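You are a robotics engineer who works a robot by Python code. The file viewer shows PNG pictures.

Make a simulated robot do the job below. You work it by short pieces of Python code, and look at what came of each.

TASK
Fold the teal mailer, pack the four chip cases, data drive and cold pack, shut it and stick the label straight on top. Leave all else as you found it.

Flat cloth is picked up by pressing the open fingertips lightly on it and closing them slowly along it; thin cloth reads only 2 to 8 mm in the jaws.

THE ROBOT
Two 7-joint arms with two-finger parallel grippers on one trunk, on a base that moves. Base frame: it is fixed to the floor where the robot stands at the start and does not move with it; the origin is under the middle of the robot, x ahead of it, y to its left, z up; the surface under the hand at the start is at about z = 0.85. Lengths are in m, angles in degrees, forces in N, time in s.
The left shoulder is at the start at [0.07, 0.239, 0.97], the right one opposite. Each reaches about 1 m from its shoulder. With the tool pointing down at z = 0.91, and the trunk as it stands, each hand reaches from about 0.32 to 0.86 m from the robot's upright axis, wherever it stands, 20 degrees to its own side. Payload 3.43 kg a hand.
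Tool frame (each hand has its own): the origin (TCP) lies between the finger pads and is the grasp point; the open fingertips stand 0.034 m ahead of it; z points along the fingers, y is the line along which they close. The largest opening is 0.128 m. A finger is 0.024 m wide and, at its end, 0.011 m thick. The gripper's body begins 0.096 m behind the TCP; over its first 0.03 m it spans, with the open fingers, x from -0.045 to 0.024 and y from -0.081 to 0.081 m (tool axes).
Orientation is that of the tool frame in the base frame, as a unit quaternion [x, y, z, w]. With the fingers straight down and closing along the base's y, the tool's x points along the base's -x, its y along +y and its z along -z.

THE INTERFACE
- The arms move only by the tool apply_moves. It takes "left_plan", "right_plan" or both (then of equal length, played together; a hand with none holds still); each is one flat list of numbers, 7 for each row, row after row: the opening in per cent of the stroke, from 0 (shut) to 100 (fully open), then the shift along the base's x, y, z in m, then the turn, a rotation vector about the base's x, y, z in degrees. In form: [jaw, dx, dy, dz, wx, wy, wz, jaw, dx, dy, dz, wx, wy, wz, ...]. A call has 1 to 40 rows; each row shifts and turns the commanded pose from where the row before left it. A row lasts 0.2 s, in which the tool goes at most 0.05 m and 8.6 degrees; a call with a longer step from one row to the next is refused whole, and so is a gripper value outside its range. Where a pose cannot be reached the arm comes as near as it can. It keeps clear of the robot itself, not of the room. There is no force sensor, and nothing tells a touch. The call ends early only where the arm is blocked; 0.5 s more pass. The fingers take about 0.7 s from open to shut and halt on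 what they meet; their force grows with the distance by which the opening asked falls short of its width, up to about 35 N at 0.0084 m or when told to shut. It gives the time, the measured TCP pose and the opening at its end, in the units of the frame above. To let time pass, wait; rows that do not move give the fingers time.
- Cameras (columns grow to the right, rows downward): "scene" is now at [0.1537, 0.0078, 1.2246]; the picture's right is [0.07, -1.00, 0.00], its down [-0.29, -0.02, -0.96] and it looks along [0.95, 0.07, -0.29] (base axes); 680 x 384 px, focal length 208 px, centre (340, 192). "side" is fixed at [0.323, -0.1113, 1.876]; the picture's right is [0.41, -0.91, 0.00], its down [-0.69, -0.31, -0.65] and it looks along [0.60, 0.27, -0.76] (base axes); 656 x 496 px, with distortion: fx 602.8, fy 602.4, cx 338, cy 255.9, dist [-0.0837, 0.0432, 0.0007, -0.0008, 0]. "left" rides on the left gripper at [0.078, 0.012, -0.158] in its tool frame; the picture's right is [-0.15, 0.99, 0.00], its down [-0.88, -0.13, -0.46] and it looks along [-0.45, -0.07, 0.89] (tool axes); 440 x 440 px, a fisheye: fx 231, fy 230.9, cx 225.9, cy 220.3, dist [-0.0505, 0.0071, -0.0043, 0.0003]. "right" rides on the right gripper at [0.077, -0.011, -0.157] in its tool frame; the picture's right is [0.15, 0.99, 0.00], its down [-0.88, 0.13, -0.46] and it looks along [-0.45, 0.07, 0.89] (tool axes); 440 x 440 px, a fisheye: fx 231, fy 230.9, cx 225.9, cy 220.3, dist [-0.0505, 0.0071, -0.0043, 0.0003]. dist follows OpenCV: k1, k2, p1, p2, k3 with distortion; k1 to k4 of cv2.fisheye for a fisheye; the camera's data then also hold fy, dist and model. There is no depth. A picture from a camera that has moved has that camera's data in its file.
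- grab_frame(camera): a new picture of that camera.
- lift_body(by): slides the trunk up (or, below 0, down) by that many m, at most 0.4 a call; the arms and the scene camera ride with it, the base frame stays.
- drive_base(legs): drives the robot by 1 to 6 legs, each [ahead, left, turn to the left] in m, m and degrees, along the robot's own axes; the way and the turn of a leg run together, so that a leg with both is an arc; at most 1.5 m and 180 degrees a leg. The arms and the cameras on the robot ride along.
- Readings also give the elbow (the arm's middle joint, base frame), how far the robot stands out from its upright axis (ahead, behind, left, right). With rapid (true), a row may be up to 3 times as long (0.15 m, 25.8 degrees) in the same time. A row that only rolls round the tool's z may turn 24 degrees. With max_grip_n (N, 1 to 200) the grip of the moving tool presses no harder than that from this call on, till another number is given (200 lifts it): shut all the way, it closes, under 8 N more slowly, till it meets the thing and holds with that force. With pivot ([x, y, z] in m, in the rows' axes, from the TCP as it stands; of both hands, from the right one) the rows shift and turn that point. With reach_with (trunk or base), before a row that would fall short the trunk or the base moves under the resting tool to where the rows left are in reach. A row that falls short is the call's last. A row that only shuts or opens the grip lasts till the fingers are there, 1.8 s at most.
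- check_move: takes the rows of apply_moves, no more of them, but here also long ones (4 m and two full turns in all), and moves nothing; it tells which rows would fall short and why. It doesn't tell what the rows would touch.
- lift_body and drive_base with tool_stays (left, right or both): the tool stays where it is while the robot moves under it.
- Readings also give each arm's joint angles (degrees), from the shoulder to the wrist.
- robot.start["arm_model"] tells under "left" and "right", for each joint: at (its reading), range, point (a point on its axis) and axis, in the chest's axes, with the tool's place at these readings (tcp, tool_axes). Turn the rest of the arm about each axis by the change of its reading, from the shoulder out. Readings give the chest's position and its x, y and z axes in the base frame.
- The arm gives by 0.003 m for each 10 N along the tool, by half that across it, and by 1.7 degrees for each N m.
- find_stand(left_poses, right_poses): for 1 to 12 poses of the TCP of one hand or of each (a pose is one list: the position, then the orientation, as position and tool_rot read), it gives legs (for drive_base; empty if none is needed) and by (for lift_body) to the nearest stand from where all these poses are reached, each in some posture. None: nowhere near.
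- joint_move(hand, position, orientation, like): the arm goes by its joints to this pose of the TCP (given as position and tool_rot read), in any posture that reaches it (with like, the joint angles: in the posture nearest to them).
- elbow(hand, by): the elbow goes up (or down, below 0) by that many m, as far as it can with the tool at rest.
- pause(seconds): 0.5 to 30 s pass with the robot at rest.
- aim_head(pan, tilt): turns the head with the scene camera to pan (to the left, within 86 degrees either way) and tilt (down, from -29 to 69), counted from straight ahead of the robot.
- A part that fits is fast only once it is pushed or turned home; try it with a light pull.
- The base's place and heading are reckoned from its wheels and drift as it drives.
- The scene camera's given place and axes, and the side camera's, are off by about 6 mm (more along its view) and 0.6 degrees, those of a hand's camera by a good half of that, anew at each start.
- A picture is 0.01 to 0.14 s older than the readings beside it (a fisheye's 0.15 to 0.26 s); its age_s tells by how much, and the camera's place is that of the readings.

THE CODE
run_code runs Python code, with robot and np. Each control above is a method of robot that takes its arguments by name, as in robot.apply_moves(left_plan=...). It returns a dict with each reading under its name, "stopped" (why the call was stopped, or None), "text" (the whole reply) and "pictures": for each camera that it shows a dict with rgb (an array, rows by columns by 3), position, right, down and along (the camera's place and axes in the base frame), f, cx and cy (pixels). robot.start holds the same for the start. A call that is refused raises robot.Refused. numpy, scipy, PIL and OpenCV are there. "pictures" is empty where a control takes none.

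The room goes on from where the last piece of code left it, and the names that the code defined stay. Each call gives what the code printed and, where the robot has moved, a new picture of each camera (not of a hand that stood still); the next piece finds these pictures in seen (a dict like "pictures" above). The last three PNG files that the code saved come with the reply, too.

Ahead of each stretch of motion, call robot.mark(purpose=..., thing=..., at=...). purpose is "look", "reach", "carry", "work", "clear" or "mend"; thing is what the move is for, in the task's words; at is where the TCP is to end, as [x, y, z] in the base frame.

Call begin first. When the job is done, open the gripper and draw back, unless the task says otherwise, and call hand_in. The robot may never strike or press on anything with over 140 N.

Request:
begin()

```text
The code runs in /workdir/runs/start0.
time: 0.0
left_position: [0.5481, 0.2402, 1.0881]
left_tool_rot: [0.0, 1.0, 0.0, -0.001]
left_opening: 0.1279
left_joint angles: [123.6, 38.5, -84.5, 89.5, -61.7, 115.2, -121.1]
left_elbow: [0.366, 0.4795, 1.171]
right_position: [0.5017, -0.1466, 1.0611]
right_tool_rot: [-0.001, 1.0, 0.0, 0.0]
right_opening: 0.1277
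right_joint angles: [115.3, 31.0, -71.6, 99.8, -60.7, 115.1, -101.0]
right_elbow: [0.4098, -0.4333, 1.1434]
trunk travel left (down, up): [-0.45, 0.49]
robot x, y, heading: [0.0006, 0.0024, 0.0]
stands out: [0.604, 0.299, 0.558, 0.512]
chest position: [0.0039, 0.001, 0.9705]
chest axes: [[1.0, 0.0, -0.004], [0.0, 1.0, -0.0003], [0.004, 0.0003, 1.0]]
head pan, tilt: [4.3, 16.8]
at 0 s; pictures: scene, right, left, side
```

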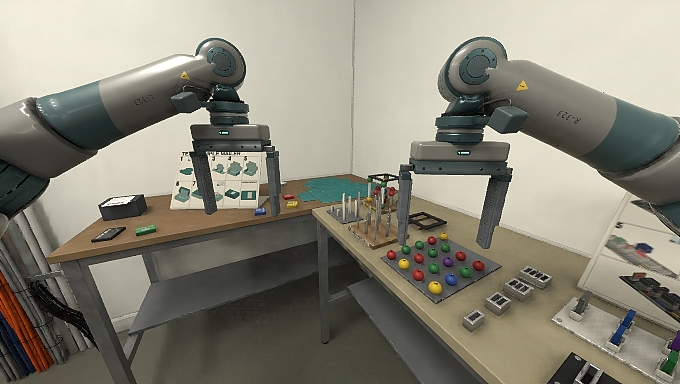

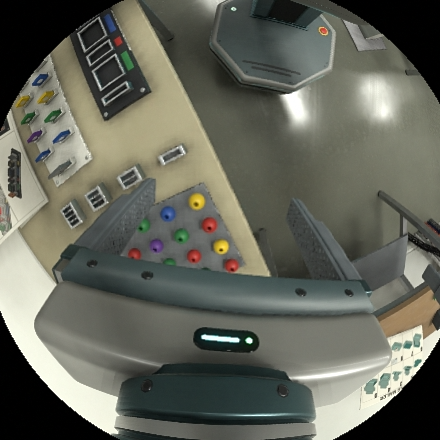

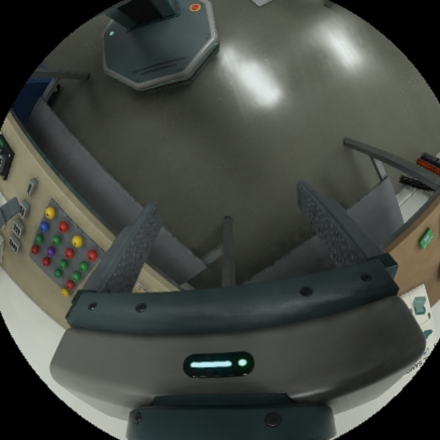

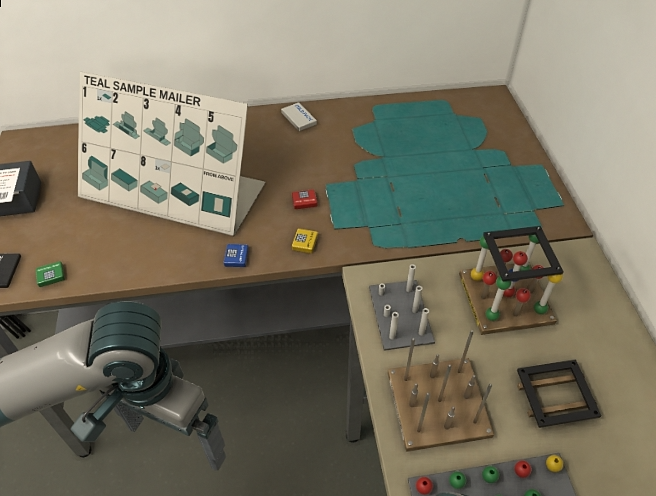

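```python
from PIL import Image
import cv2, os
print(os.getcwd())
print({k:(v if k!='pictures' else list(v.keys())) for k,v in robot.start.items() if k not in('text',)})
P=robot.start['pictures']
for k,v in P.items():
    print(k,{a:b for a,b in v.items() if a!='rgb'}, v['rgb'].shape)
def crop(p,box,s,name):
    rgb=p['rgb'] if isinstance(p,dict) else p
    im=Image.fromarray(np.asarray(rgb).astype(np.uint8)).crop(box)
    im=im.resize((int(im.width*s),int(im.height*s)),Image.LANCZOS)
    im.save(name); return im
crop(P['side'],(70,60,270,245),5,'a.png')
crop(P['side'],(270,80,600,280),4,'b.png')
crop(P['scene'],(40,130,400,300),4,'c.png')
```

```text
/workdir/runs/start0
{'stopped': None, 'time': 0.0, 'left_position': [0.5481, 0.2402, 1.0881], 'left_tool_rot': [0.0, 1.0, 0.0, -0.001], 'left_opening': 0.1279, 'left_joint angles': [123.6, 38.5, -84.5, 89.5, -61.7, 115.2, -121.1], 'left_elbow': [0.366, 0.4795, 1.171], 'right_position': [0.5017, -0.1466, 1.0611], 'right_tool_rot': [-0.001, 1.0, 0.0, 0.0], 'right_opening': 0.1277, 'right_joint angles': [115.3, 31.0, -71.6, 99.8, -60.7, 115.1, -101.0], 'right_elbow': [0.4098, -0.4333, 1.1434], 'trunk travel left (down, up)': [-0.45, 0.49], 'robot x, y, heading': [0.0006, 0.0024, 0.0], 'stands out': [0.604, 0.299, 0.558, 0.512], 'chest position': [0.0039, 0.001, 0.9705], 'chest axes': [[1.0, 0.0, -0.004], [0.0, 1.0, -0.0003], [0.004, 0.0003, 1.0]], 'head pan, tilt': [4.3, 16.8], 'pictures': ['scene', 'right', 'left', 'side'], 'arm_model': {'left': {'at': [123.64, 38.46, -84.46, 89.52, -61.75, 115.18, -121.12], 'range': [[-66.0, 170.0], [-23.0, 147.0], [-147.0, 147.0], [2.0, 144.0], [-164.0, 164.0], [-115.0, 115.0], [-172.0, 172.0]], 'point': [[0.0661, 0.163, 0.0007], [0.0661, 0.2391, 0.0007], [0.1496, 0.3191, 0.0568], [0.3596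, 0.4801, 0.2016], [0.4309, 0.4172, 0.2619], [0.5375, 0.24, 0.36], [0.5378, 0.24, 0.305]], 'axis': [[0.0, -1.0, -0.0003], [-0.5573, -0.0003, 0.8303], [-0.6501, -0.6219, -0.4366], [0.6045, -0.0753, -0.793], [-0.4657, 0.7743, -0.4285], [0.8555, 0.5178, 0.0061], [-0.0069, -0.0002, 1.0]], 'slides': [False, False, False, False, False, False, False], 'tcp': [0.5391, 0.24, 0.124], 'tool_axes': [[-1.0, -0.0011, -0.0069], [-0.0011, 1.0, 0.0002], [0.0069, 0.0002, -1.0]]}, 'right': {'at': [115.33, 31.02, -71.61, 99.76, -60.74, 115.12, -100.99], 'range': [[-66.0, 170.0], [-23.0, 147.0], [-147.0, 147.0], [2.0, 144.0], [-164.0, 164.0], [-115.0, 115.0], [-172.0, 172.0]], 'point': [[0.0661, -0.1636, 0.0006], [0.0661, -0.2397, 0.0006], [0.1655, -0.306, 0.048], [0.4073, -0.434, 0.1751], [0.4521, -0.3504, 0.2356], [0.4909, -0.147, 0.3331], [0.4913, -0.1469, 0.2781]], 'axis': [[0.0, -1.0, -0.0003], [0.4314, 0.0003, -0.9022], [0.7731, -0.5154, 0.3696], [-0.556, -0.2706, 0.7859], [0.1696, 0.8887, 0.426], [-0.9816, 0.1907, -0.0069], [0.0071, 0.0003, -1.0]], 'slides': [False, False, False, False, False, False, False], 'tcp': [0.4926, -0.1469, 0.0971], 'tool_axes': [[-1.0, 0.0, -0.0071], [0.0, 1.0, 0.0003], [0.0071, 0.0003, -1.0]]}}}
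scene {'position': array([0.1537, 0.0078, 1.2246]), 'right': array([ 0.0743, -0.9972,  0.    ]), 'down': array([-0.2913, -0.0217, -0.9564]), 'along': array([ 0.9537,  0.071 , -0.2921]), 'f': 208.3, 'cx': 340.0, 'cy': 192.0, 'age_s': 0.032} (384, 680, 3)
right {'position': array([ 0.425 , -0.1584,  1.2203]), 'right': array([-1.461e-01,  9.892e-01, -8.000e-04]), 'down': array([0.881 , 0.1305, 0.4548]), 'along': array([ 0.45  ,  0.0657, -0.8906]), 'f': 231.0, 'cx': 225.9, 'cy': 220.3, 'fy': 230.9, 'dist': array([-0.0505,  0.0071, -0.0043,  0.0003]), 'model': 'fisheye', 'age_s': 0.213} (440, 440, 3)
left {'position': array([0.4708, 0.2528, 1.2461]), 'right': array([ 1.453e-01,  9.894e-01, -6.000e-04]), 'down': array([ 0.8811, -0.1292,  0.455 ]), 'along': array([ 0.4501, -0.0666, -0.8905]), 'f': 231.0, 'cx': 225.9, 'cy': 220.3, 'fy': 230.9, 'dist': array([-0.0505,  0.0071, -0.0043,  0.0003]), 'model': 'fisheye', 'age_s': 0.202} (440, 440, 3)
side {'position': array([ 0.323 , -0.1113,  1.876 ]), 'right': array([ 0.4056, -0.914 ,  0.    ]), 'down': array([-0.6918, -0.307 , -0.6535]), 'along': array([ 0.5974,  0.2651, -0.7569]), 'f': 602.8, 'cx': 338.0, 'cy': 255.9, 'fy': 602.4, 'dist': array([-0.0837,  0.0432,  0.0007, -0.0008,  0.    ]), 'model': 'radial', 'age_s': 0.078} (496, 656, 3)
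at 0 s; pictures: a.png, b.png, c.png
```

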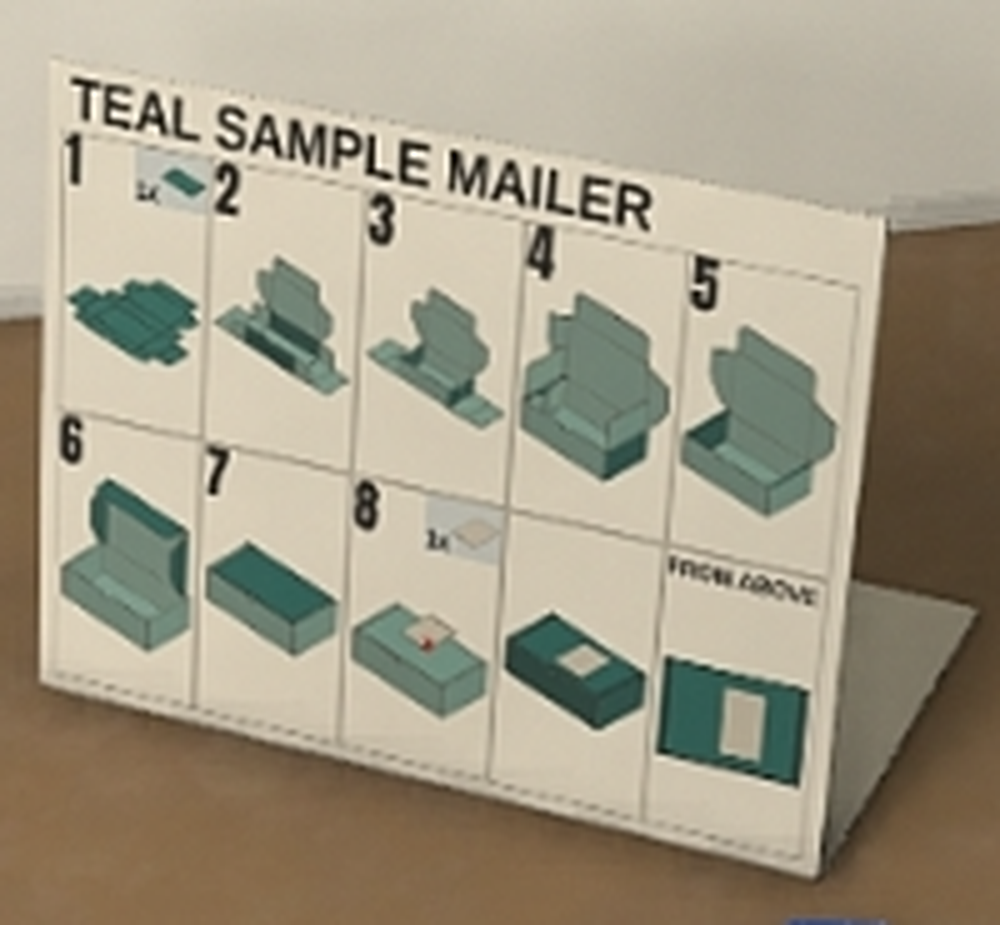

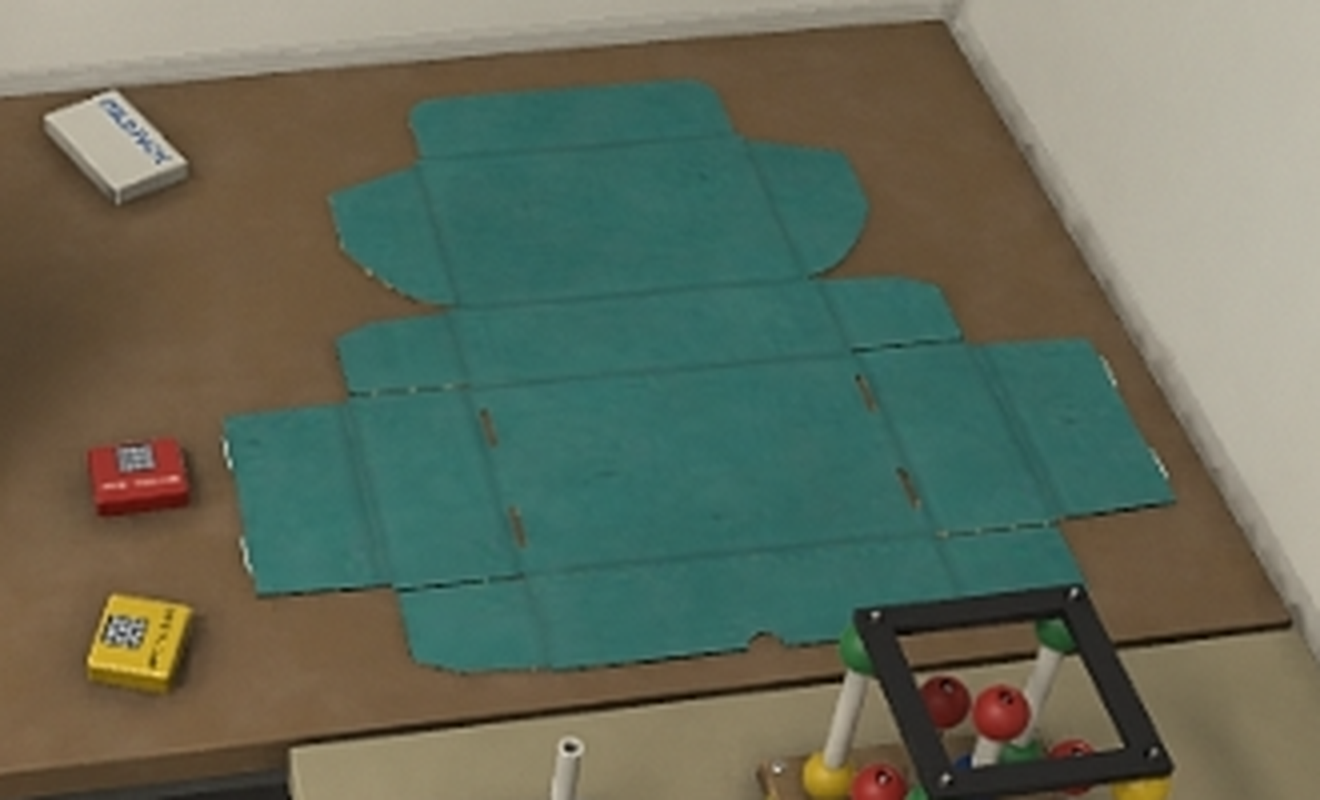

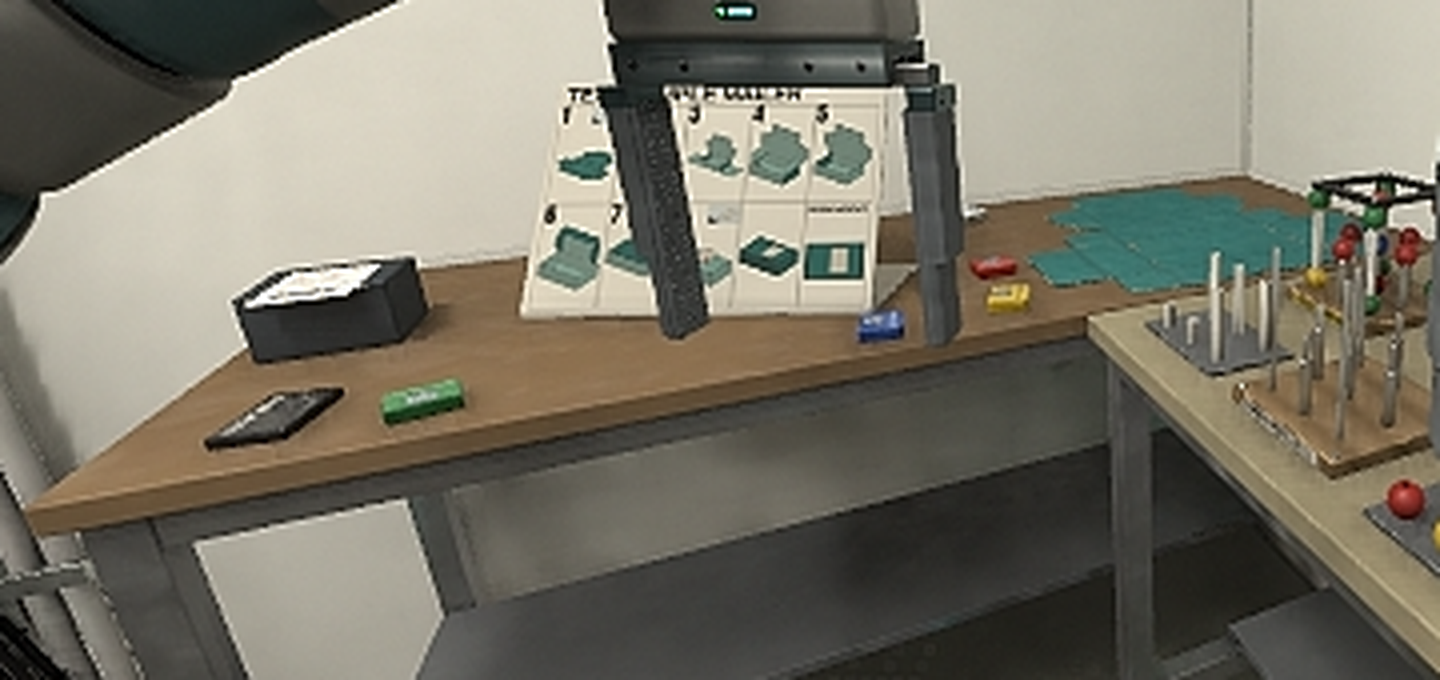

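```python
from scipy.spatial.transform import Rotation as Rot
def proj(p,X):
    X=np.asarray(X,float); sh=X.shape[:-1]; X=X.reshape(-1,3)
    d=X-np.asarray(p['position'])
    x=d@np.asarray(p['right']); y=d@np.asarray(p['down']); z=d@np.asarray(p['along'])
    m=p.get('model'); f=p['f']; fy=p.get('fy',f)
    if m=='fisheye':
        r=np.hypot(x,y); th=np.arctan2(r,z); k=p['dist']
        td=th*(1+k[0]*th**2+k[1]*th**4+k[2]*th**6+k[3]*th**8)
        s=td/np.maximum(r,1e-9); u=f*x*s+p['cx']; v=fy*y*s+p['cy']
        bad=th>1.5
    else:
        zz=np.where(z>1e-3,z,1e-3); a=x/zz;b=y/zz; bad=z<=1e-3
        if m=='radial':
            k1,k2,p1,p2,k3=p['dist']; r2=a*a+b*b; g=1+k1*r2+k2*r2**2+k3*r2**3
            bad=bad|(r2>1.2)
            a,b=a*g+2*p1*a*b+p2*(r2+2*a*a), b*g+p1*(r2+2*b*b)+2*p2*a*b
        u=f*a+p['cx']; v=fy*b+p['cy']
    u=np.where(bad,-1e4,u); v=np.where(bad,-1e4,v)
    return np.stack([u,v],-1).reshape(*sh,2)
def ray(p,uv):
    uv=np.asarray(uv,float).reshape(-1,1,2)
    m=p.get('model'); K=np.array([[p['f'],0,p['cx']],[0,p.get('fy',p['f']),p['cy']],[0,0,1]])
    if m=='fisheye':
        a=(uv[:,0,0]-p['cx'])/p['f']; b=(uv[:,0,1]-p['cy'])/p['fy']; td=np.hypot(a,b); th=td.copy(); k=p['dist']
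        for i in range(20):
            g=th*(1+k[0]*th**2+k[1]*th**4+k[2]*th**6+k[3]*th**8)-td
            dg=1+3*k[0]*th**2+5*k[1]*th**4+7*k[2]*th**6+9*k[3]*th**8
            th-=g/dg
        s=np.sin(th)/np.maximum(td,1e-9); c=np.stack([a*s,b*s,np.cos(th)],-1)
    else:
        if m=='radial': n=cv2.undistortPoints(uv,K,np.asarray(p['dist'],float))[:,0]
        else: n=(uv[:,0]-[p['cx'],p['cy']])/p['f']
        c=np.c_[n,np.ones(len(n))]
    M=np.stack([p['right'],p['down'],p['along']])
    d=c@M; return d/np.linalg.norm(d,axis=1,keepdims=True)
def hit(p,uv,z):
    d=ray(p,uv); o=np.asarray(p['position']); t=(z-o[2])/d[:,2]
    return o+d*t[:,None]
def tri(obs):
    A=np.zeros((3,3));b=np.zeros(3)
    rs=[]
    for p,uv in obs:
        d=ray(p,uv)[0]; o=np.asarray(p['position']); M=np.eye(3)-np.outer(d,d); A+=M; b+=M@o; rs.append((M,o))
    X=np.linalg.solve(A,b)
    return X,[round(float(np.linalg.norm(M@(X-o))),4) for M,o in rs]
def ortho(p,xr,yr,z,res,name=None,grid=0.1):
    xs=np.arange(xr[1],xr[0],-res); ys=np.arange(yr[1],yr[0],-res)
    X,Y=np.meshgrid(xs,ys,indexing='ij'); uv=proj(p,np.stack([X,Y,np.full_like(X,z)],-1)).astype(np.float32)
    im=cv2.remap(np.asarray(p['rgb']).astype(np.uint8),uv[...,0],uv[...,1],cv2.INTER_CUBIC)
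    if grid:
        for x in np.arange(np.ceil(xr[0]/grid)*grid,xr[1],grid):
            r=int(round((xr[1]-x)/res)); cv2.line(im,(0,r),(12,r),(255,255,0),1); cv2.putText(im,'%.2f'%x,(14,r+4),0,0.4,(255,255,0),1)
            for y in np.arange(np.ceil(yr[0]/grid)*grid,yr[1],grid):
                c=int(round((yr[1]-y)/res)); cv2.drawMarker(im,(c,r),(255,255,0),0,5,1)
        for y in np.arange(np.ceil(yr[0]/grid)*grid,yr[1],grid):
            c=int(round((yr[1]-y)/res)); cv2.putText(im,'%.2f'%y,(c-14,12),0,0.4,(255,255,0),1)
    if name: Image.fromarray(im).save(name)
    return im
np.set_printoptions(precision=4,suppress=True)
S0=P['side']; C0=P['scene']
ortho(S0,(0.2,2.2),(-0.9,1.4),0.85,0.002,'a.png')
ortho(C0,(0.0,2.2),(-1.0,1.4),0.85,0.002,'b.png')
# table corner
print(tri([(S0,(270+290/4,80+748/4)),(C0,(40+1088/4,130+318/4))]))
print(tri([(S0,(270+945/4,80+20/4)),(C0,(40+1250/4,130+177/4))]))
print(tri([(S0,(305,240)),(C0,(40+1008/4,130+295/4))]))
print(tri([(S0,(50,273)),(C0,(40+424/4,130+398/4))]))
```

```text
(array([1.1189, 0.2259, 0.8344]), [0.0048, 0.0048])
(array([1.9829, 0.0467, 0.836 ]), [0.015, 0.015])
(array([1.1443, 0.3331, 0.8525]), [0.0028, 0.0028])
(array([0.8275, 0.8154, 0.8486]), [0.0008, 0.0008])
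at 0 s; pictures: a.png, b.png
```

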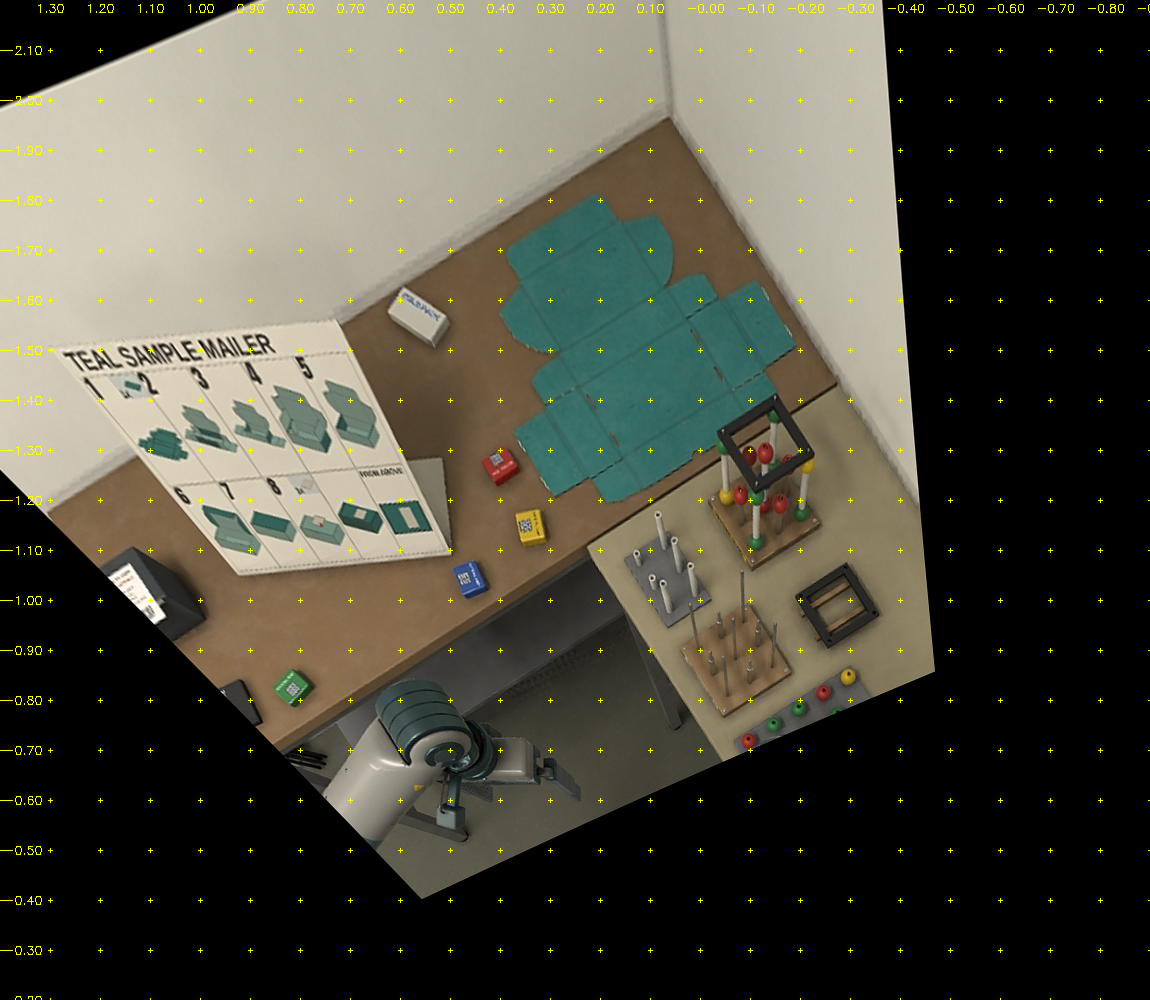

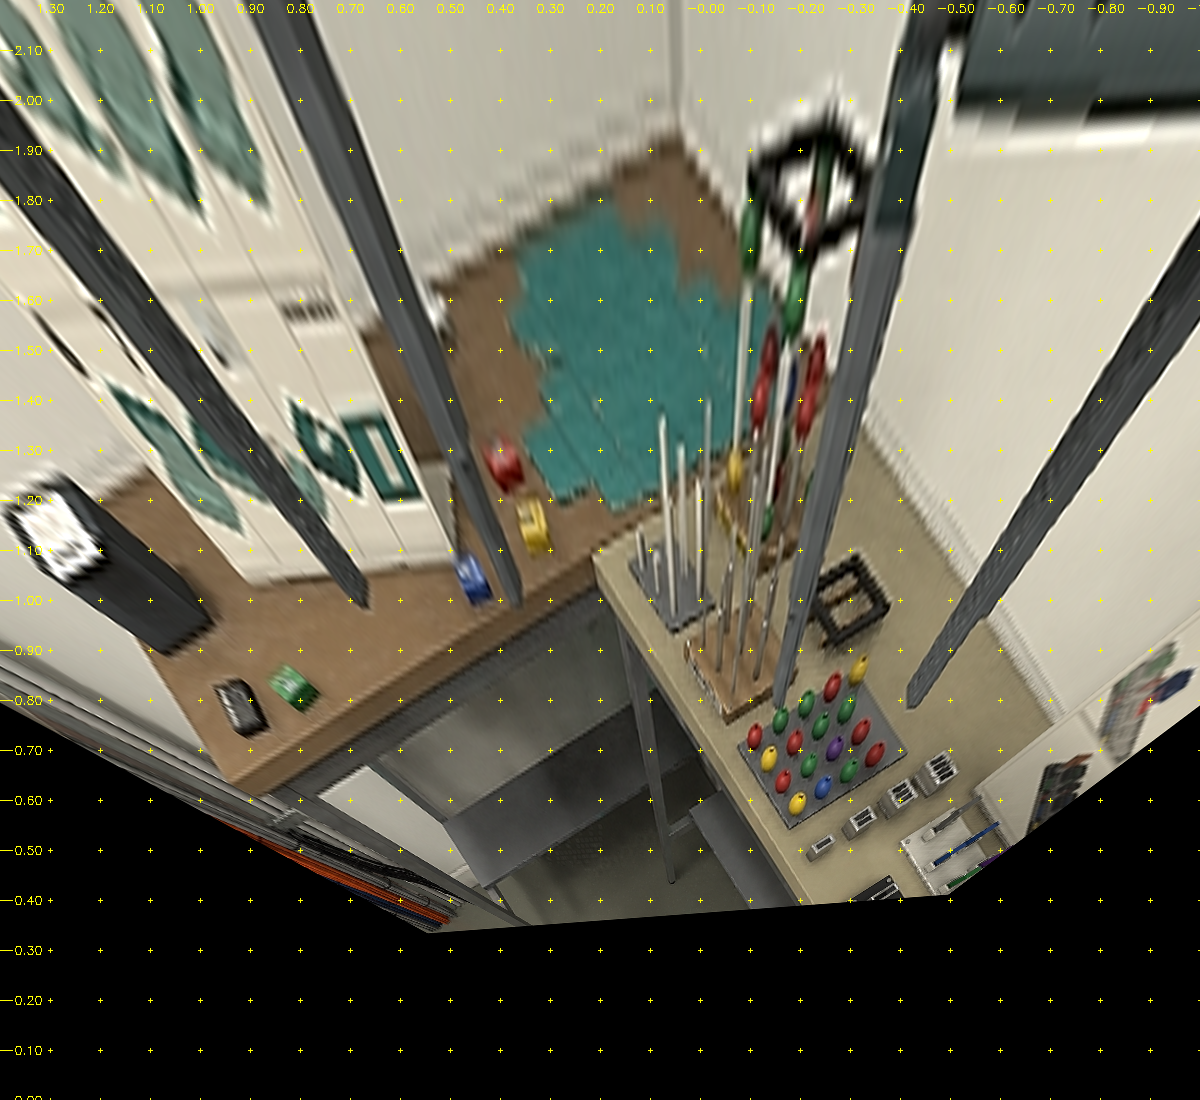

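```python
def grab(cam,n=1):
    ps=[robot.grab_frame(camera=cam)['pictures'][cam] for i in range(n)]
    p=dict(ps[-1]); p['rgb']=np.clip(np.mean([np.asarray(q['rgb'],float) for q in ps],0)+.5,0,255).astype(np.uint8); return p
S1=grab('side',8)
TH=np.radians(32.5)
def Rz(a): return np.array([[np.cos(a),-np.sin(a),0],[np.sin(a),np.cos(a),0],[0,0,1.]])
def orthoF(p,R,o,xr,yr,z,res,name=None,grid=0.05):
    q=dict(p); q['position']=R.T@(np.asarray(p['position'])-o)
    for k in('right','down','along'): q[k]=R.T@np.asarray(p[k])
    return ortho(q,xr,yr,z,res,name,grid)
RT=Rz(TH)
orthoF(S1,RT,np.zeros(3),(0.95,1.75),(-1.1,-0.2),0.845,0.0007,'a.png')
orthoF(S1,RT,np.zeros(3),(0.5,1.75),(-1.1,0.6),0.845,0.0013,'b.png',0.1)
crop(S1,(70,60,270,245),6,'c.png')
```

```text
at 0 s; pictures: a.png, b.png, c.png
```

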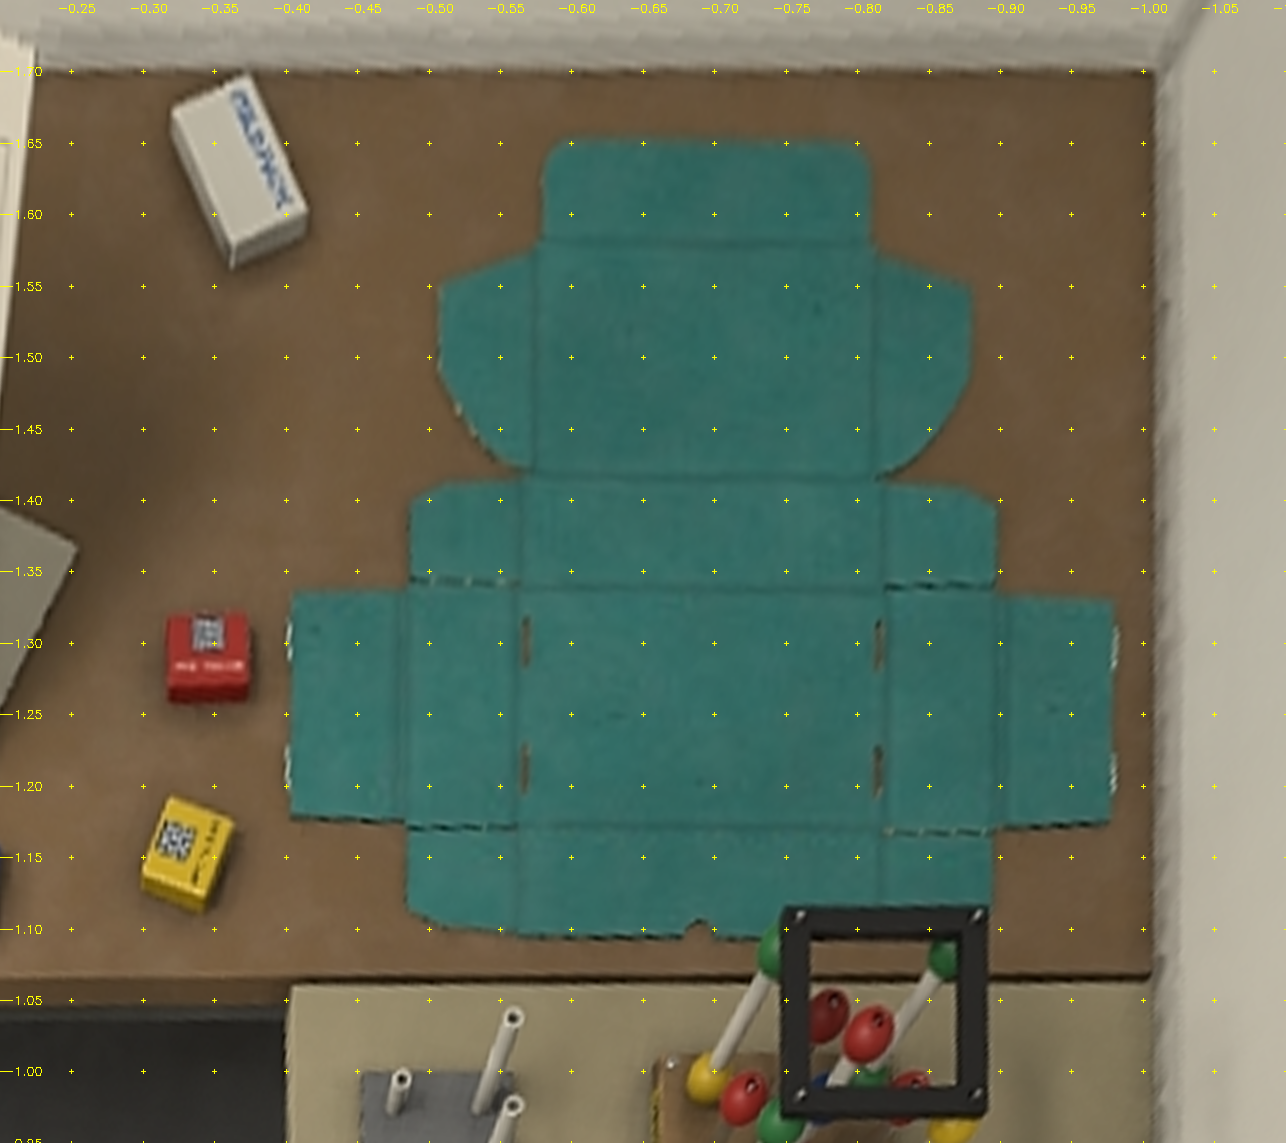

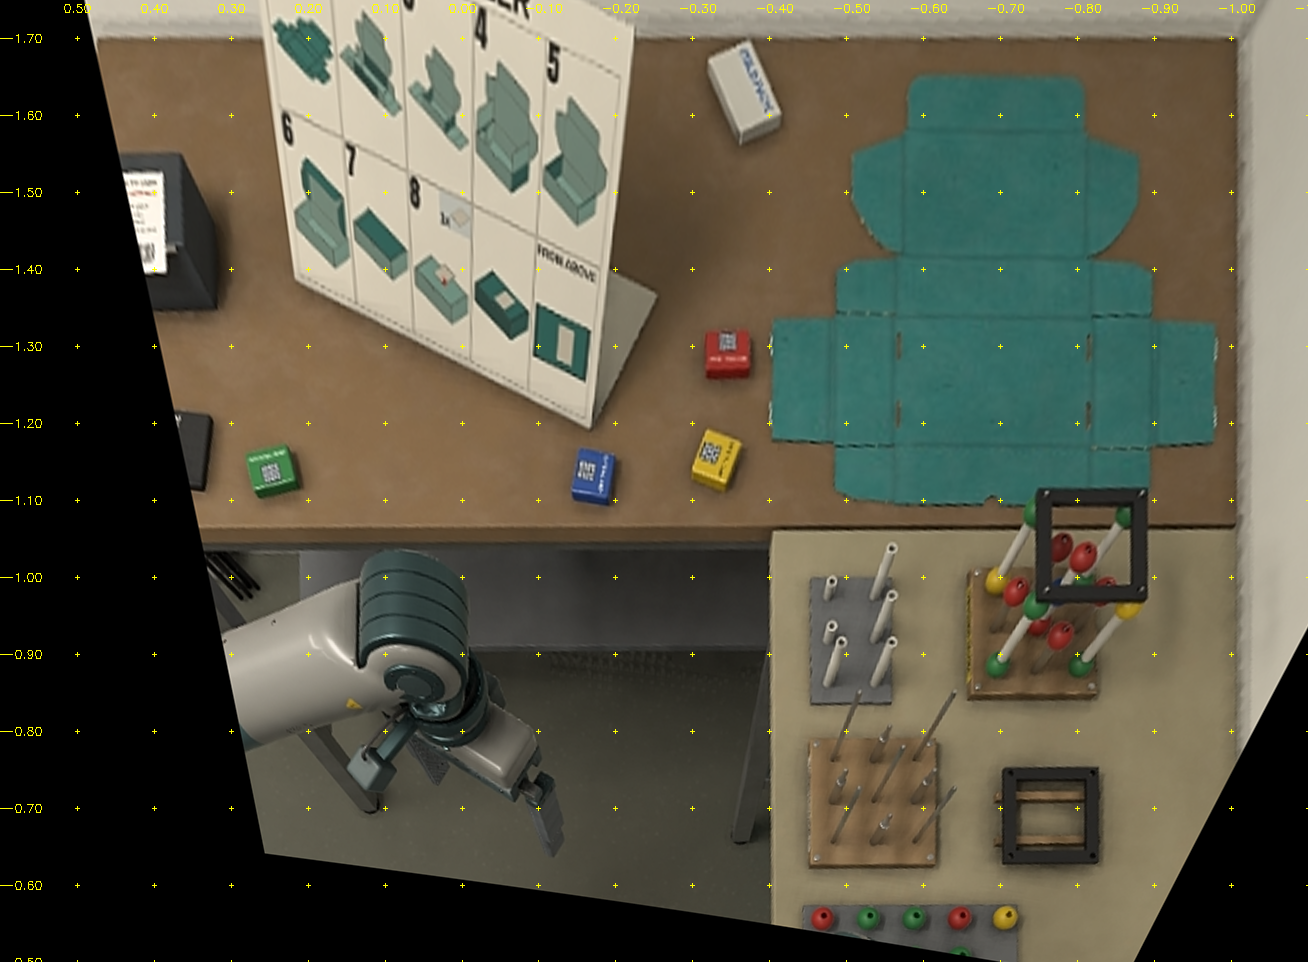

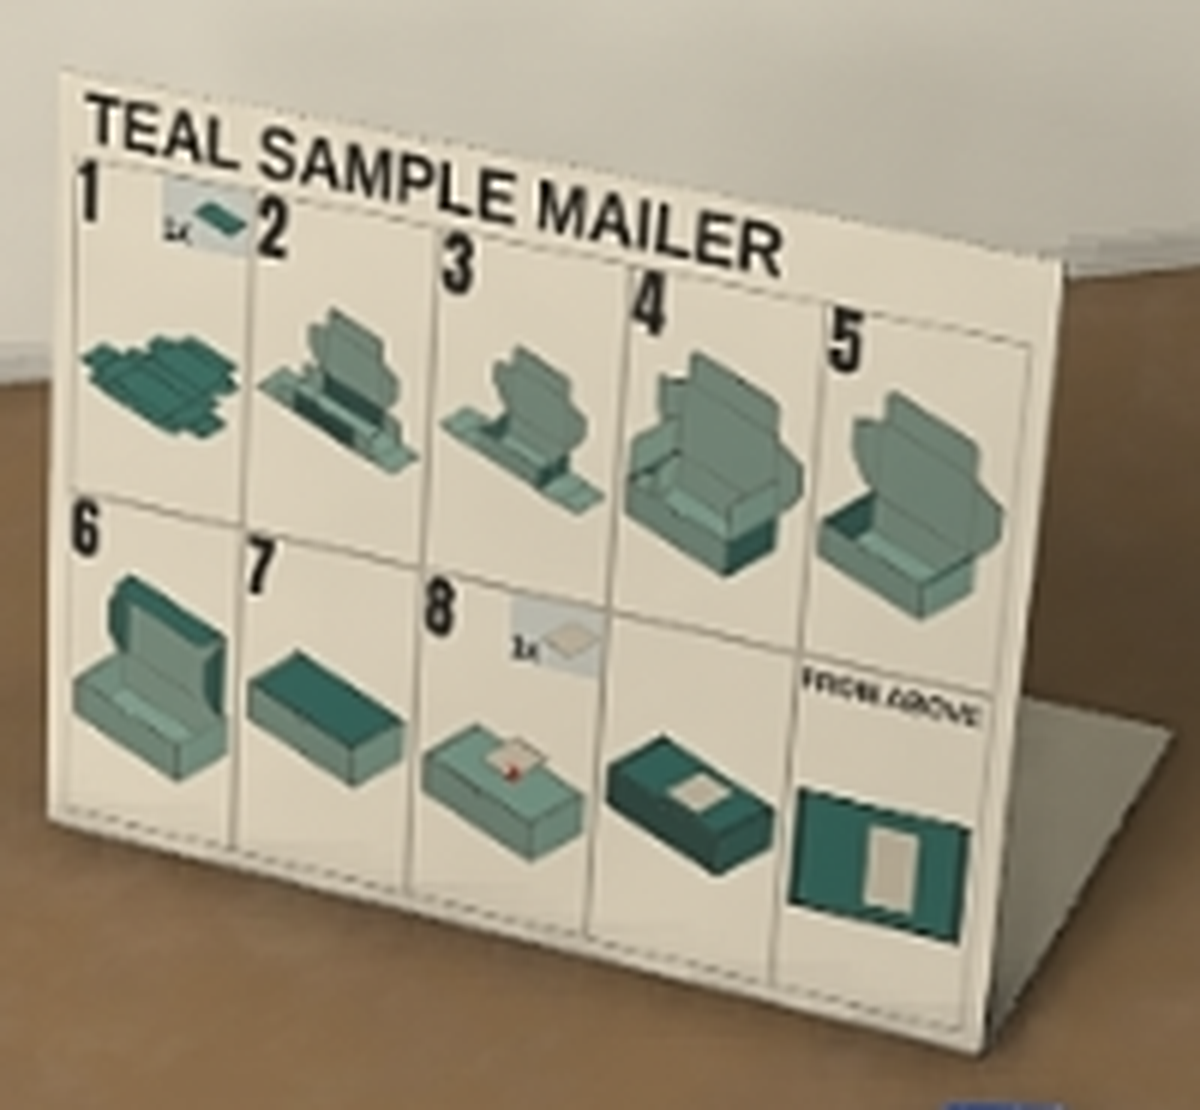

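```python
L0=grab('left',4); R0=grab('right',4); C1=grab('scene',4)
crop(L0,(0,0,440,330),3,'a.png'); crop(R0,(0,0,440,330),3,'b.png'); crop(C1,(0,130,480,384),3,'c.png')
```

```text
at 0 s; pictures: a.png, b.png, c.png
```

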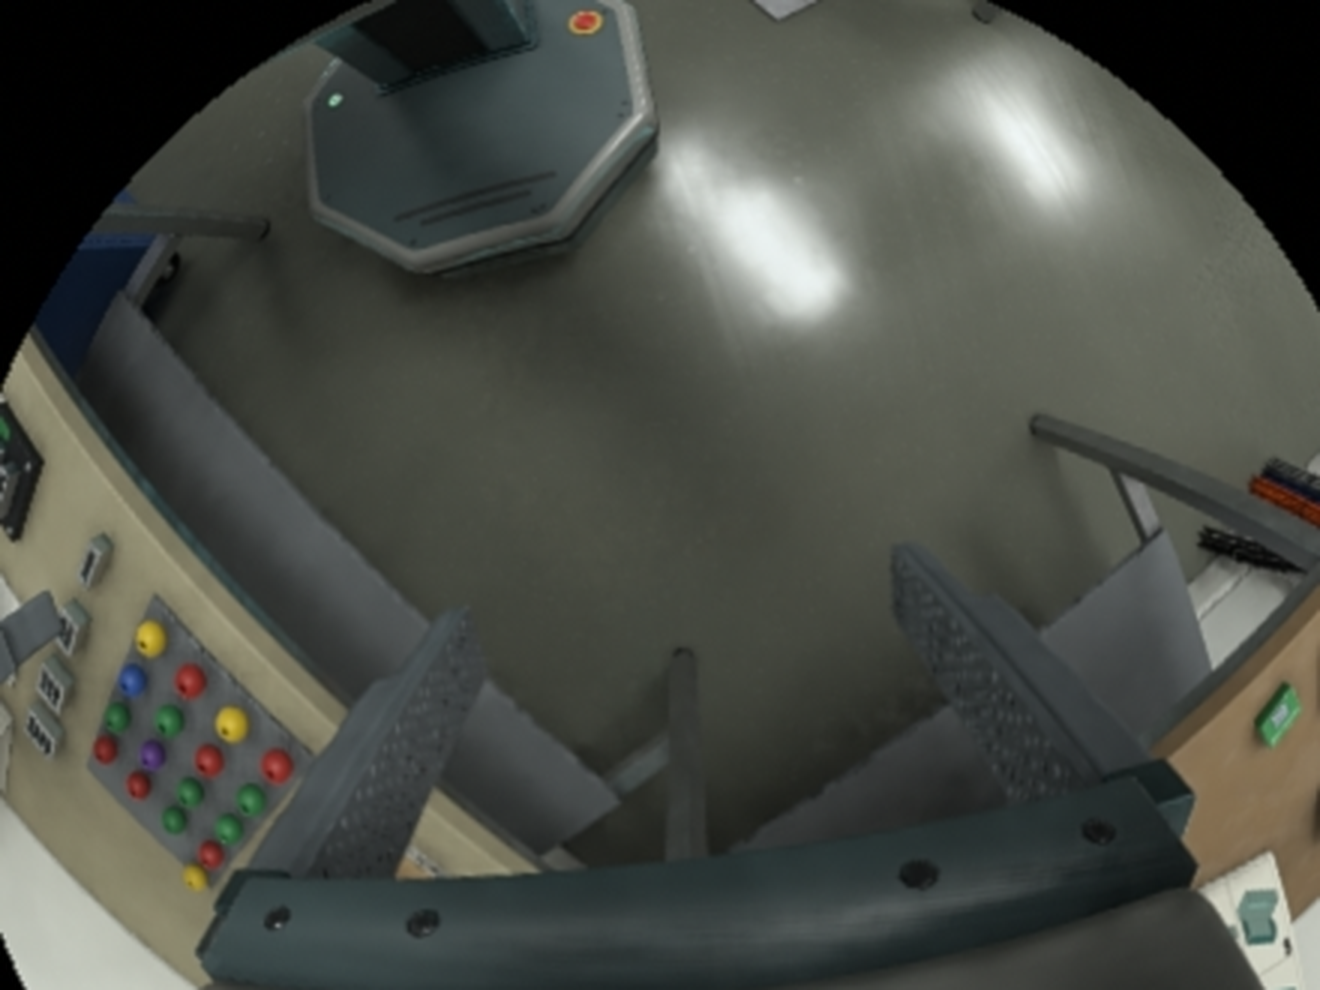

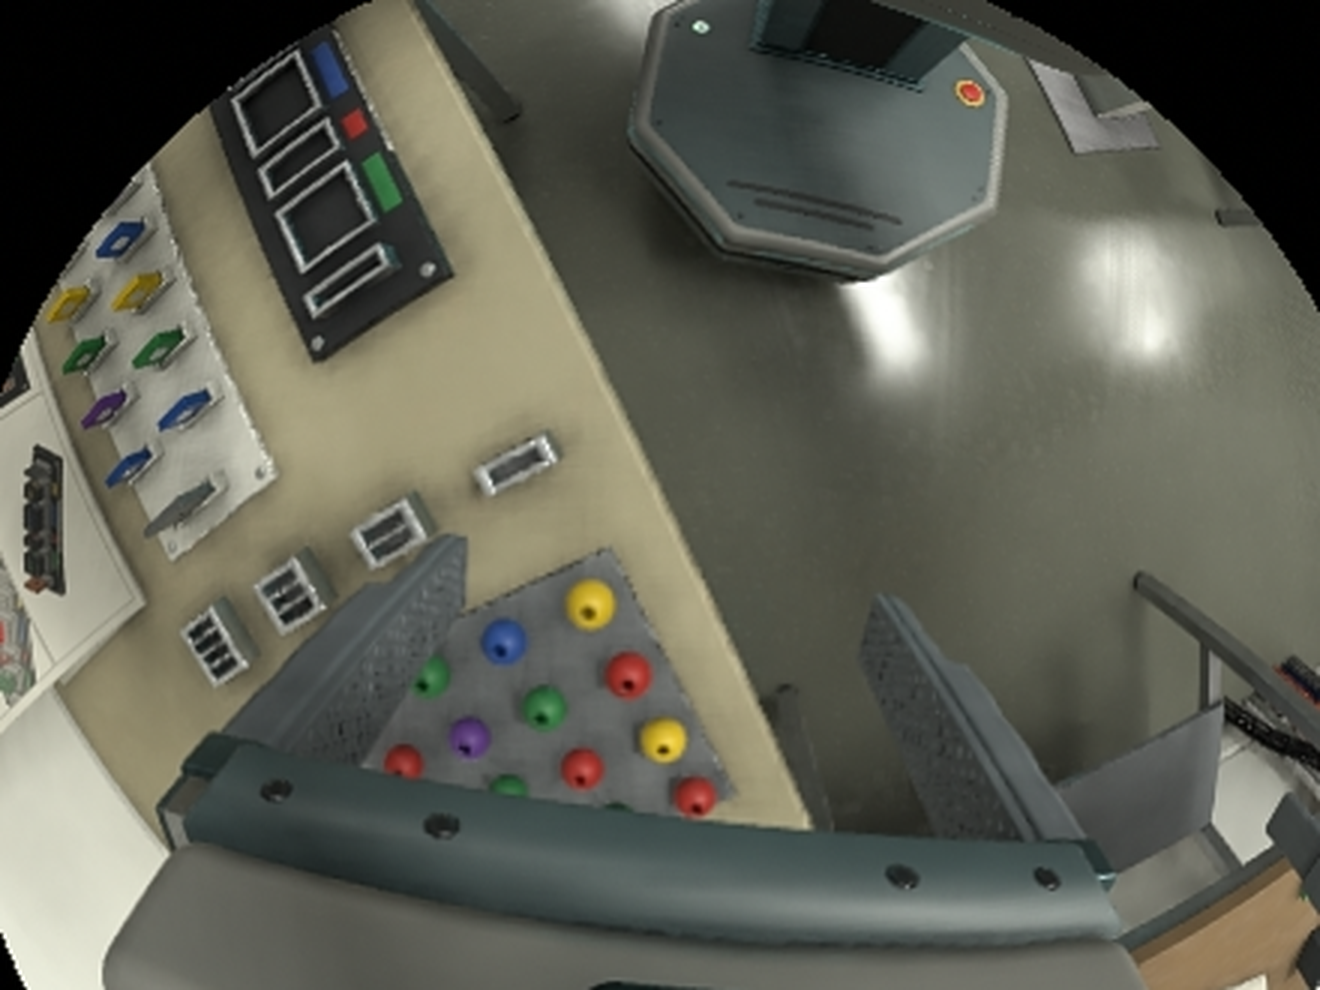

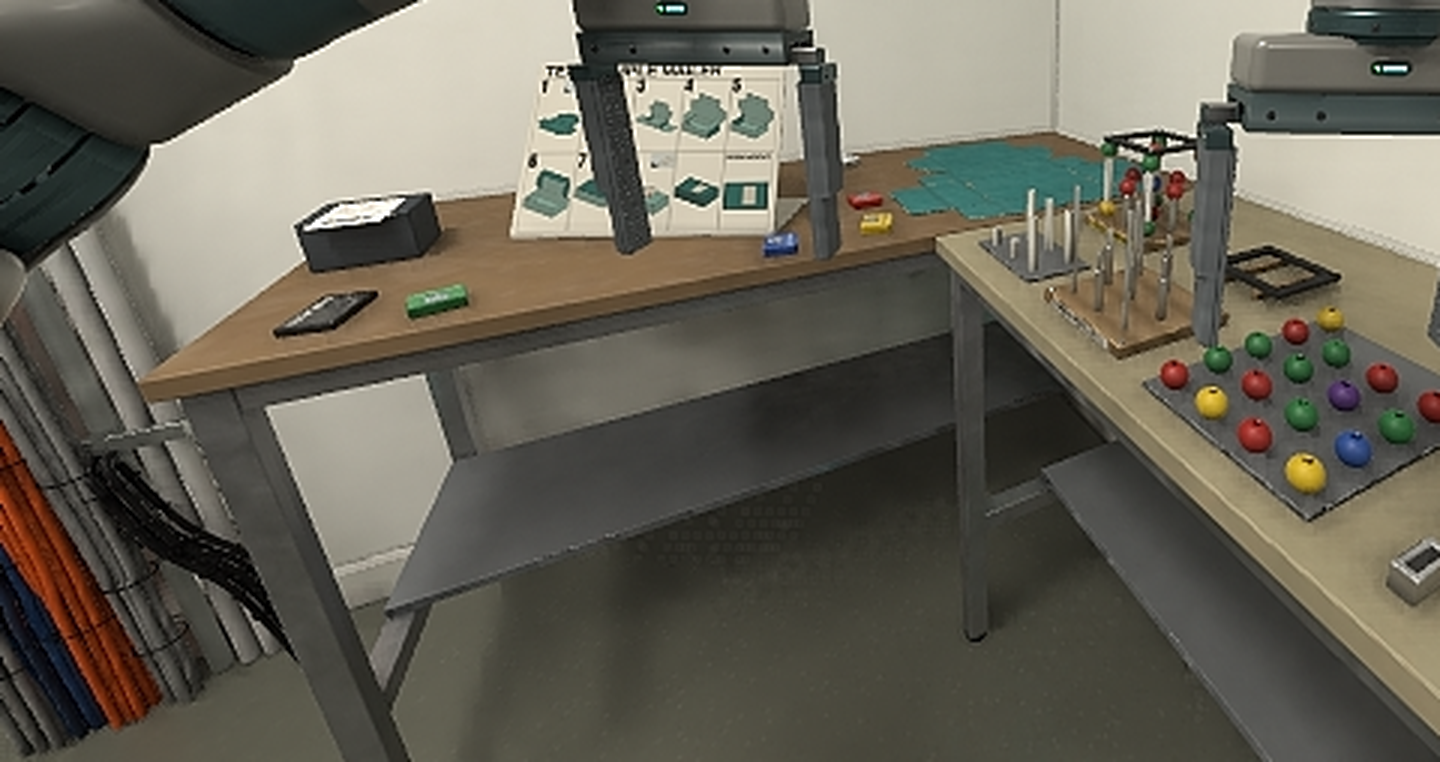

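```python
def T(X): return RT.T@np.asarray(X)
print('estop',tri([(L0,(585/3,22/3)),(R0,(970/3,93/3))]))
print('led',tri([(L0,(335/3,100/3)),(R0,(700/3,27/3))]))
print('col FR',tri([(L0,(380/3,92/3)),(R0,(752/3,48/3))]))
print('col FL',tri([(L0,(540/3,47/3)),(R0,(922/3,90/3))]))
print('oct front R',tri([(L0,(415/3,270/3)),(R0,(722/3,238/3))]))
print('oct front L',tri([(L0,(560/3,232/3)),(R0,(888/3,272/3))]))
print('oct side L',tri([(L0,(655/3,115/3)),(R0,(997/3,208/3))]))
print('oct side R',tri([(L0,(313/3,210/3)),(R0,(632/3,120/3))]))
for nm,obs in dict(leg2=[(L0,(683/3,653/3)),(R0,(787/3,688/3)),(C1,(975/3,130+636/3))],
  leg1=[(L0,(1037/3,424/3)),(R0,(1140/3,580/3))],
  shelf1=[(L0,(1162/3,532/3)),(R0,(1222/3,705/3)),(C1,(387/3,130+612/3))],
  shelf2=[(L0,(618/3,800/3)),(C1,(1043/3,130+470/3))],
  green=[(L0,(1280/3,716/3)),(C1,(437/3,130+296/3)),(S1,(50,271))],
  yellowball=[(L0,(150/3,638/3)),(R0,(590/3,604/3)),(C1,(1305/3,130+473/3))],
  gridcorner=[(L0,(157/3,596/3)),(R0,(610/3,549/3)),(C1,(1308/3,130+517/3))],
  frametop_near=[(S1,(501,282)),(C1,(1152/3,130+152/3))],
  frametop_left=[(S1,(484,233)),(C1,(1105/3,130+138/3))],
  peg=[(S1,(412,266)),(C1,(1031/3,130+191/3))],
  rod=[(S1,(472,332)),(C1,(1129/3,130+197/3))],
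  signTR=[(S1,(247,104)),(C1,(790/3,130+66/3))],
  signBL=[(S1,(78,196)),(C1,(511/3,130+238/3))],
  signBR=[(S1,(233,235)),(C1,(773/3,130+236/3))],
  ).items():
    X,e=tri(obs); print(nm,T(X),e)
print('table L corner',T(hit(C1,(140/3,130+383/3),0.84)[0]))
print('leg2 foot',T(hit(S1,(354,439),0)[0]),T(hit(C1,(975/3,130+638/3),0)[0]))
```

```text
estop (array([-0.0766,  0.1978,  0.2672]), [0.0002, 0.0002])
led (array([-0.0739, -0.2019,  0.268 ]), [0.0016, 0.0016])
col FR (array([-0.0523, -0.1253,  0.263 ]), [0.0006, 0.0006])
col FL (array([-0.0531,  0.1262,  0.2545]), [0.0025, 0.0025])
oct front R (array([ 0.2704, -0.1206,  0.2177]), [0.0052, 0.0052])
oct front L (array([0.2749, 0.1137, 0.2514]), [0.007, 0.007])
oct side L (array([0.1071, 0.2727, 0.2372]), [0.0036, 0.0036])
oct side R (array([ 0.1052, -0.2715,  0.2429]), [0.0071, 0.0071])
leg2 [ 1.013  -0.4438 -0.027 ] [0.0047, 0.0073, 0.0027]
leg1 [ 1.0878  0.4293 -0.0134] [0.0016, 0.0016]
shelf1 [1.266  0.4494 0.2924] [0.002, 0.0025, 0.0019]
shelf2 [ 1.0378 -0.6151  0.2969] [0.0002, 0.0002]
green [1.138  0.2448 0.8489] [0.0055, 0.0027, 0.003]
yellowball [ 0.3884 -0.4699  0.8615] [0.0037, 0.0025, 0.0017]
gridcorner [ 0.3686 -0.4499  0.8432] [0.0032, 0.0031, 0.002]
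frametop_near [ 0.8455 -0.6748  1.0013] [0.007, 0.007]
frametop_left [ 0.9757 -0.6836  0.996 ] [0.0062, 0.0062]
peg [ 0.9714 -0.5403  0.9249] [0.0051, 0.0051]
rod [ 0.7807 -0.5973  0.9587] [0.0033, 0.0033]
signTR [ 1.3292 -0.2427  1.1051] [0.0072, 0.0072]
signBL [1.3962 0.2164 0.8365] [0.0031, 0.0031]
signBR [ 1.1994 -0.1705  0.8367] [0.0042, 0.0042]
table L corner [1.0588 0.4628 0.84  ]
leg2 foot [ 1.0227 -0.4427  0.    ] [ 0.9932 -0.4359  0.    ]
at 0 s; pictures: none, as the robot has not moved
```

```python
AM=robot.start['arm_model']
def fk(side,q,chest=np.zeros(3),Rc=np.eye(3)):
    m=AM[side]; R=np.eye(3); t=np.zeros(3); pts=[]; axs=[]
    for i in range(7):
        p=np.array(m['point'][i]); a=np.array(m['axis'][i]); a=a/np.linalg.norm(a)
        pts.append(R@p+t); axs.append(R@a)
        Ri=Rot.from_rotvec(a*np.radians(q[i]-m['at'][i])).as_matrix()
        t=R@(p-Ri@p)+t; R=R@Ri
    tcp=R@np.array(m['tcp'])+t; Rt=R@np.array(m['tool_axes']).T
    return Rc@tcp+chest, Rc@Rt, np.array(pts)@Rc.T+chest, np.array(axs)@Rc.T
st=robot.start
for s in('left','right'):
    p,R,pts,ax=fk(s,st[s+'_joint angles'],np.array(st['chest position']),np.array(st['chest axes']).T)
    print(p,st[s+'_position'],pts[3],st[s+'_elbow']); print(R); print(np.linalg.norm(np.diff(pts,axis=0),axis=1),np.linalg.norm(pts[3]-pts[1]),np.linalg.norm(pts[5]-pts[3]),np.linalg.norm(p-pts[5]))
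r=robot.check_move(right_plan=[100,0.2,0,-0.1,0,0,0, 100,0.3,0,0,0,0,0]); print(r)
C2=grab('scene',8)
crop(C2,(385,130,525,260),8,'a.png'); crop(C2,(170,70,300,225),7,'b.png'); crop(grab('right',8),(70,165,390,290),4,'c.png')
```

```text
[0.5435 0.2415 1.0918] [0.5481, 0.2402, 1.0881] [0.3643 0.4814 1.1702] [0.366, 0.4795, 1.171]
[[-1.     -0.0022  0.0009]
 [-0.0022  1.     -0.0003]
 [-0.0009 -0.0003 -1.    ]]
[0.0761 0.1285 0.3016 0.1126 0.2289 0.055 ] 0.42963503083824034 0.3382126478951221 0.23600732231670454
[ 0.4966 -0.1456  1.0654] [0.5017, -0.1466, 1.0611] [ 0.412  -0.4328  1.144 ] [0.4098, -0.4333, 1.1434]
[[-1.     -0.0014  0.0023]
 [-0.0014  1.      0.0001]
 [-0.0023  0.0001 -1.    ]]
[0.0761 0.1285 0.3017 0.1125 0.2289 0.055 ] 0.4296770610430481 0.33811615976262527 0.23600804265091369
{'stopped': None, 'text': 'right hand would fall short: row 2 (row 2: the arm is stretched; short by 0.203 m and 0.0 degrees; no clear posture reaches the last pose from here; it does with the base 0.3 m ahead and 0.0 to the left; with reach_with the robot looks for a place from which the rows are in reach)', 'right hand would fall short': 'row 2 (row 2: the arm is stretched; short by 0.203 m and 0.0 degrees; no clear posture reaches the last pose from here; it does with the base 0.3 m ahead and 0.0 to the left; with reach_with the robot looks for a place from which the rows are in reach)', 'pictures': {}}
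at 0 s; pictures: scene, side, a.png, b.png, c.png
```

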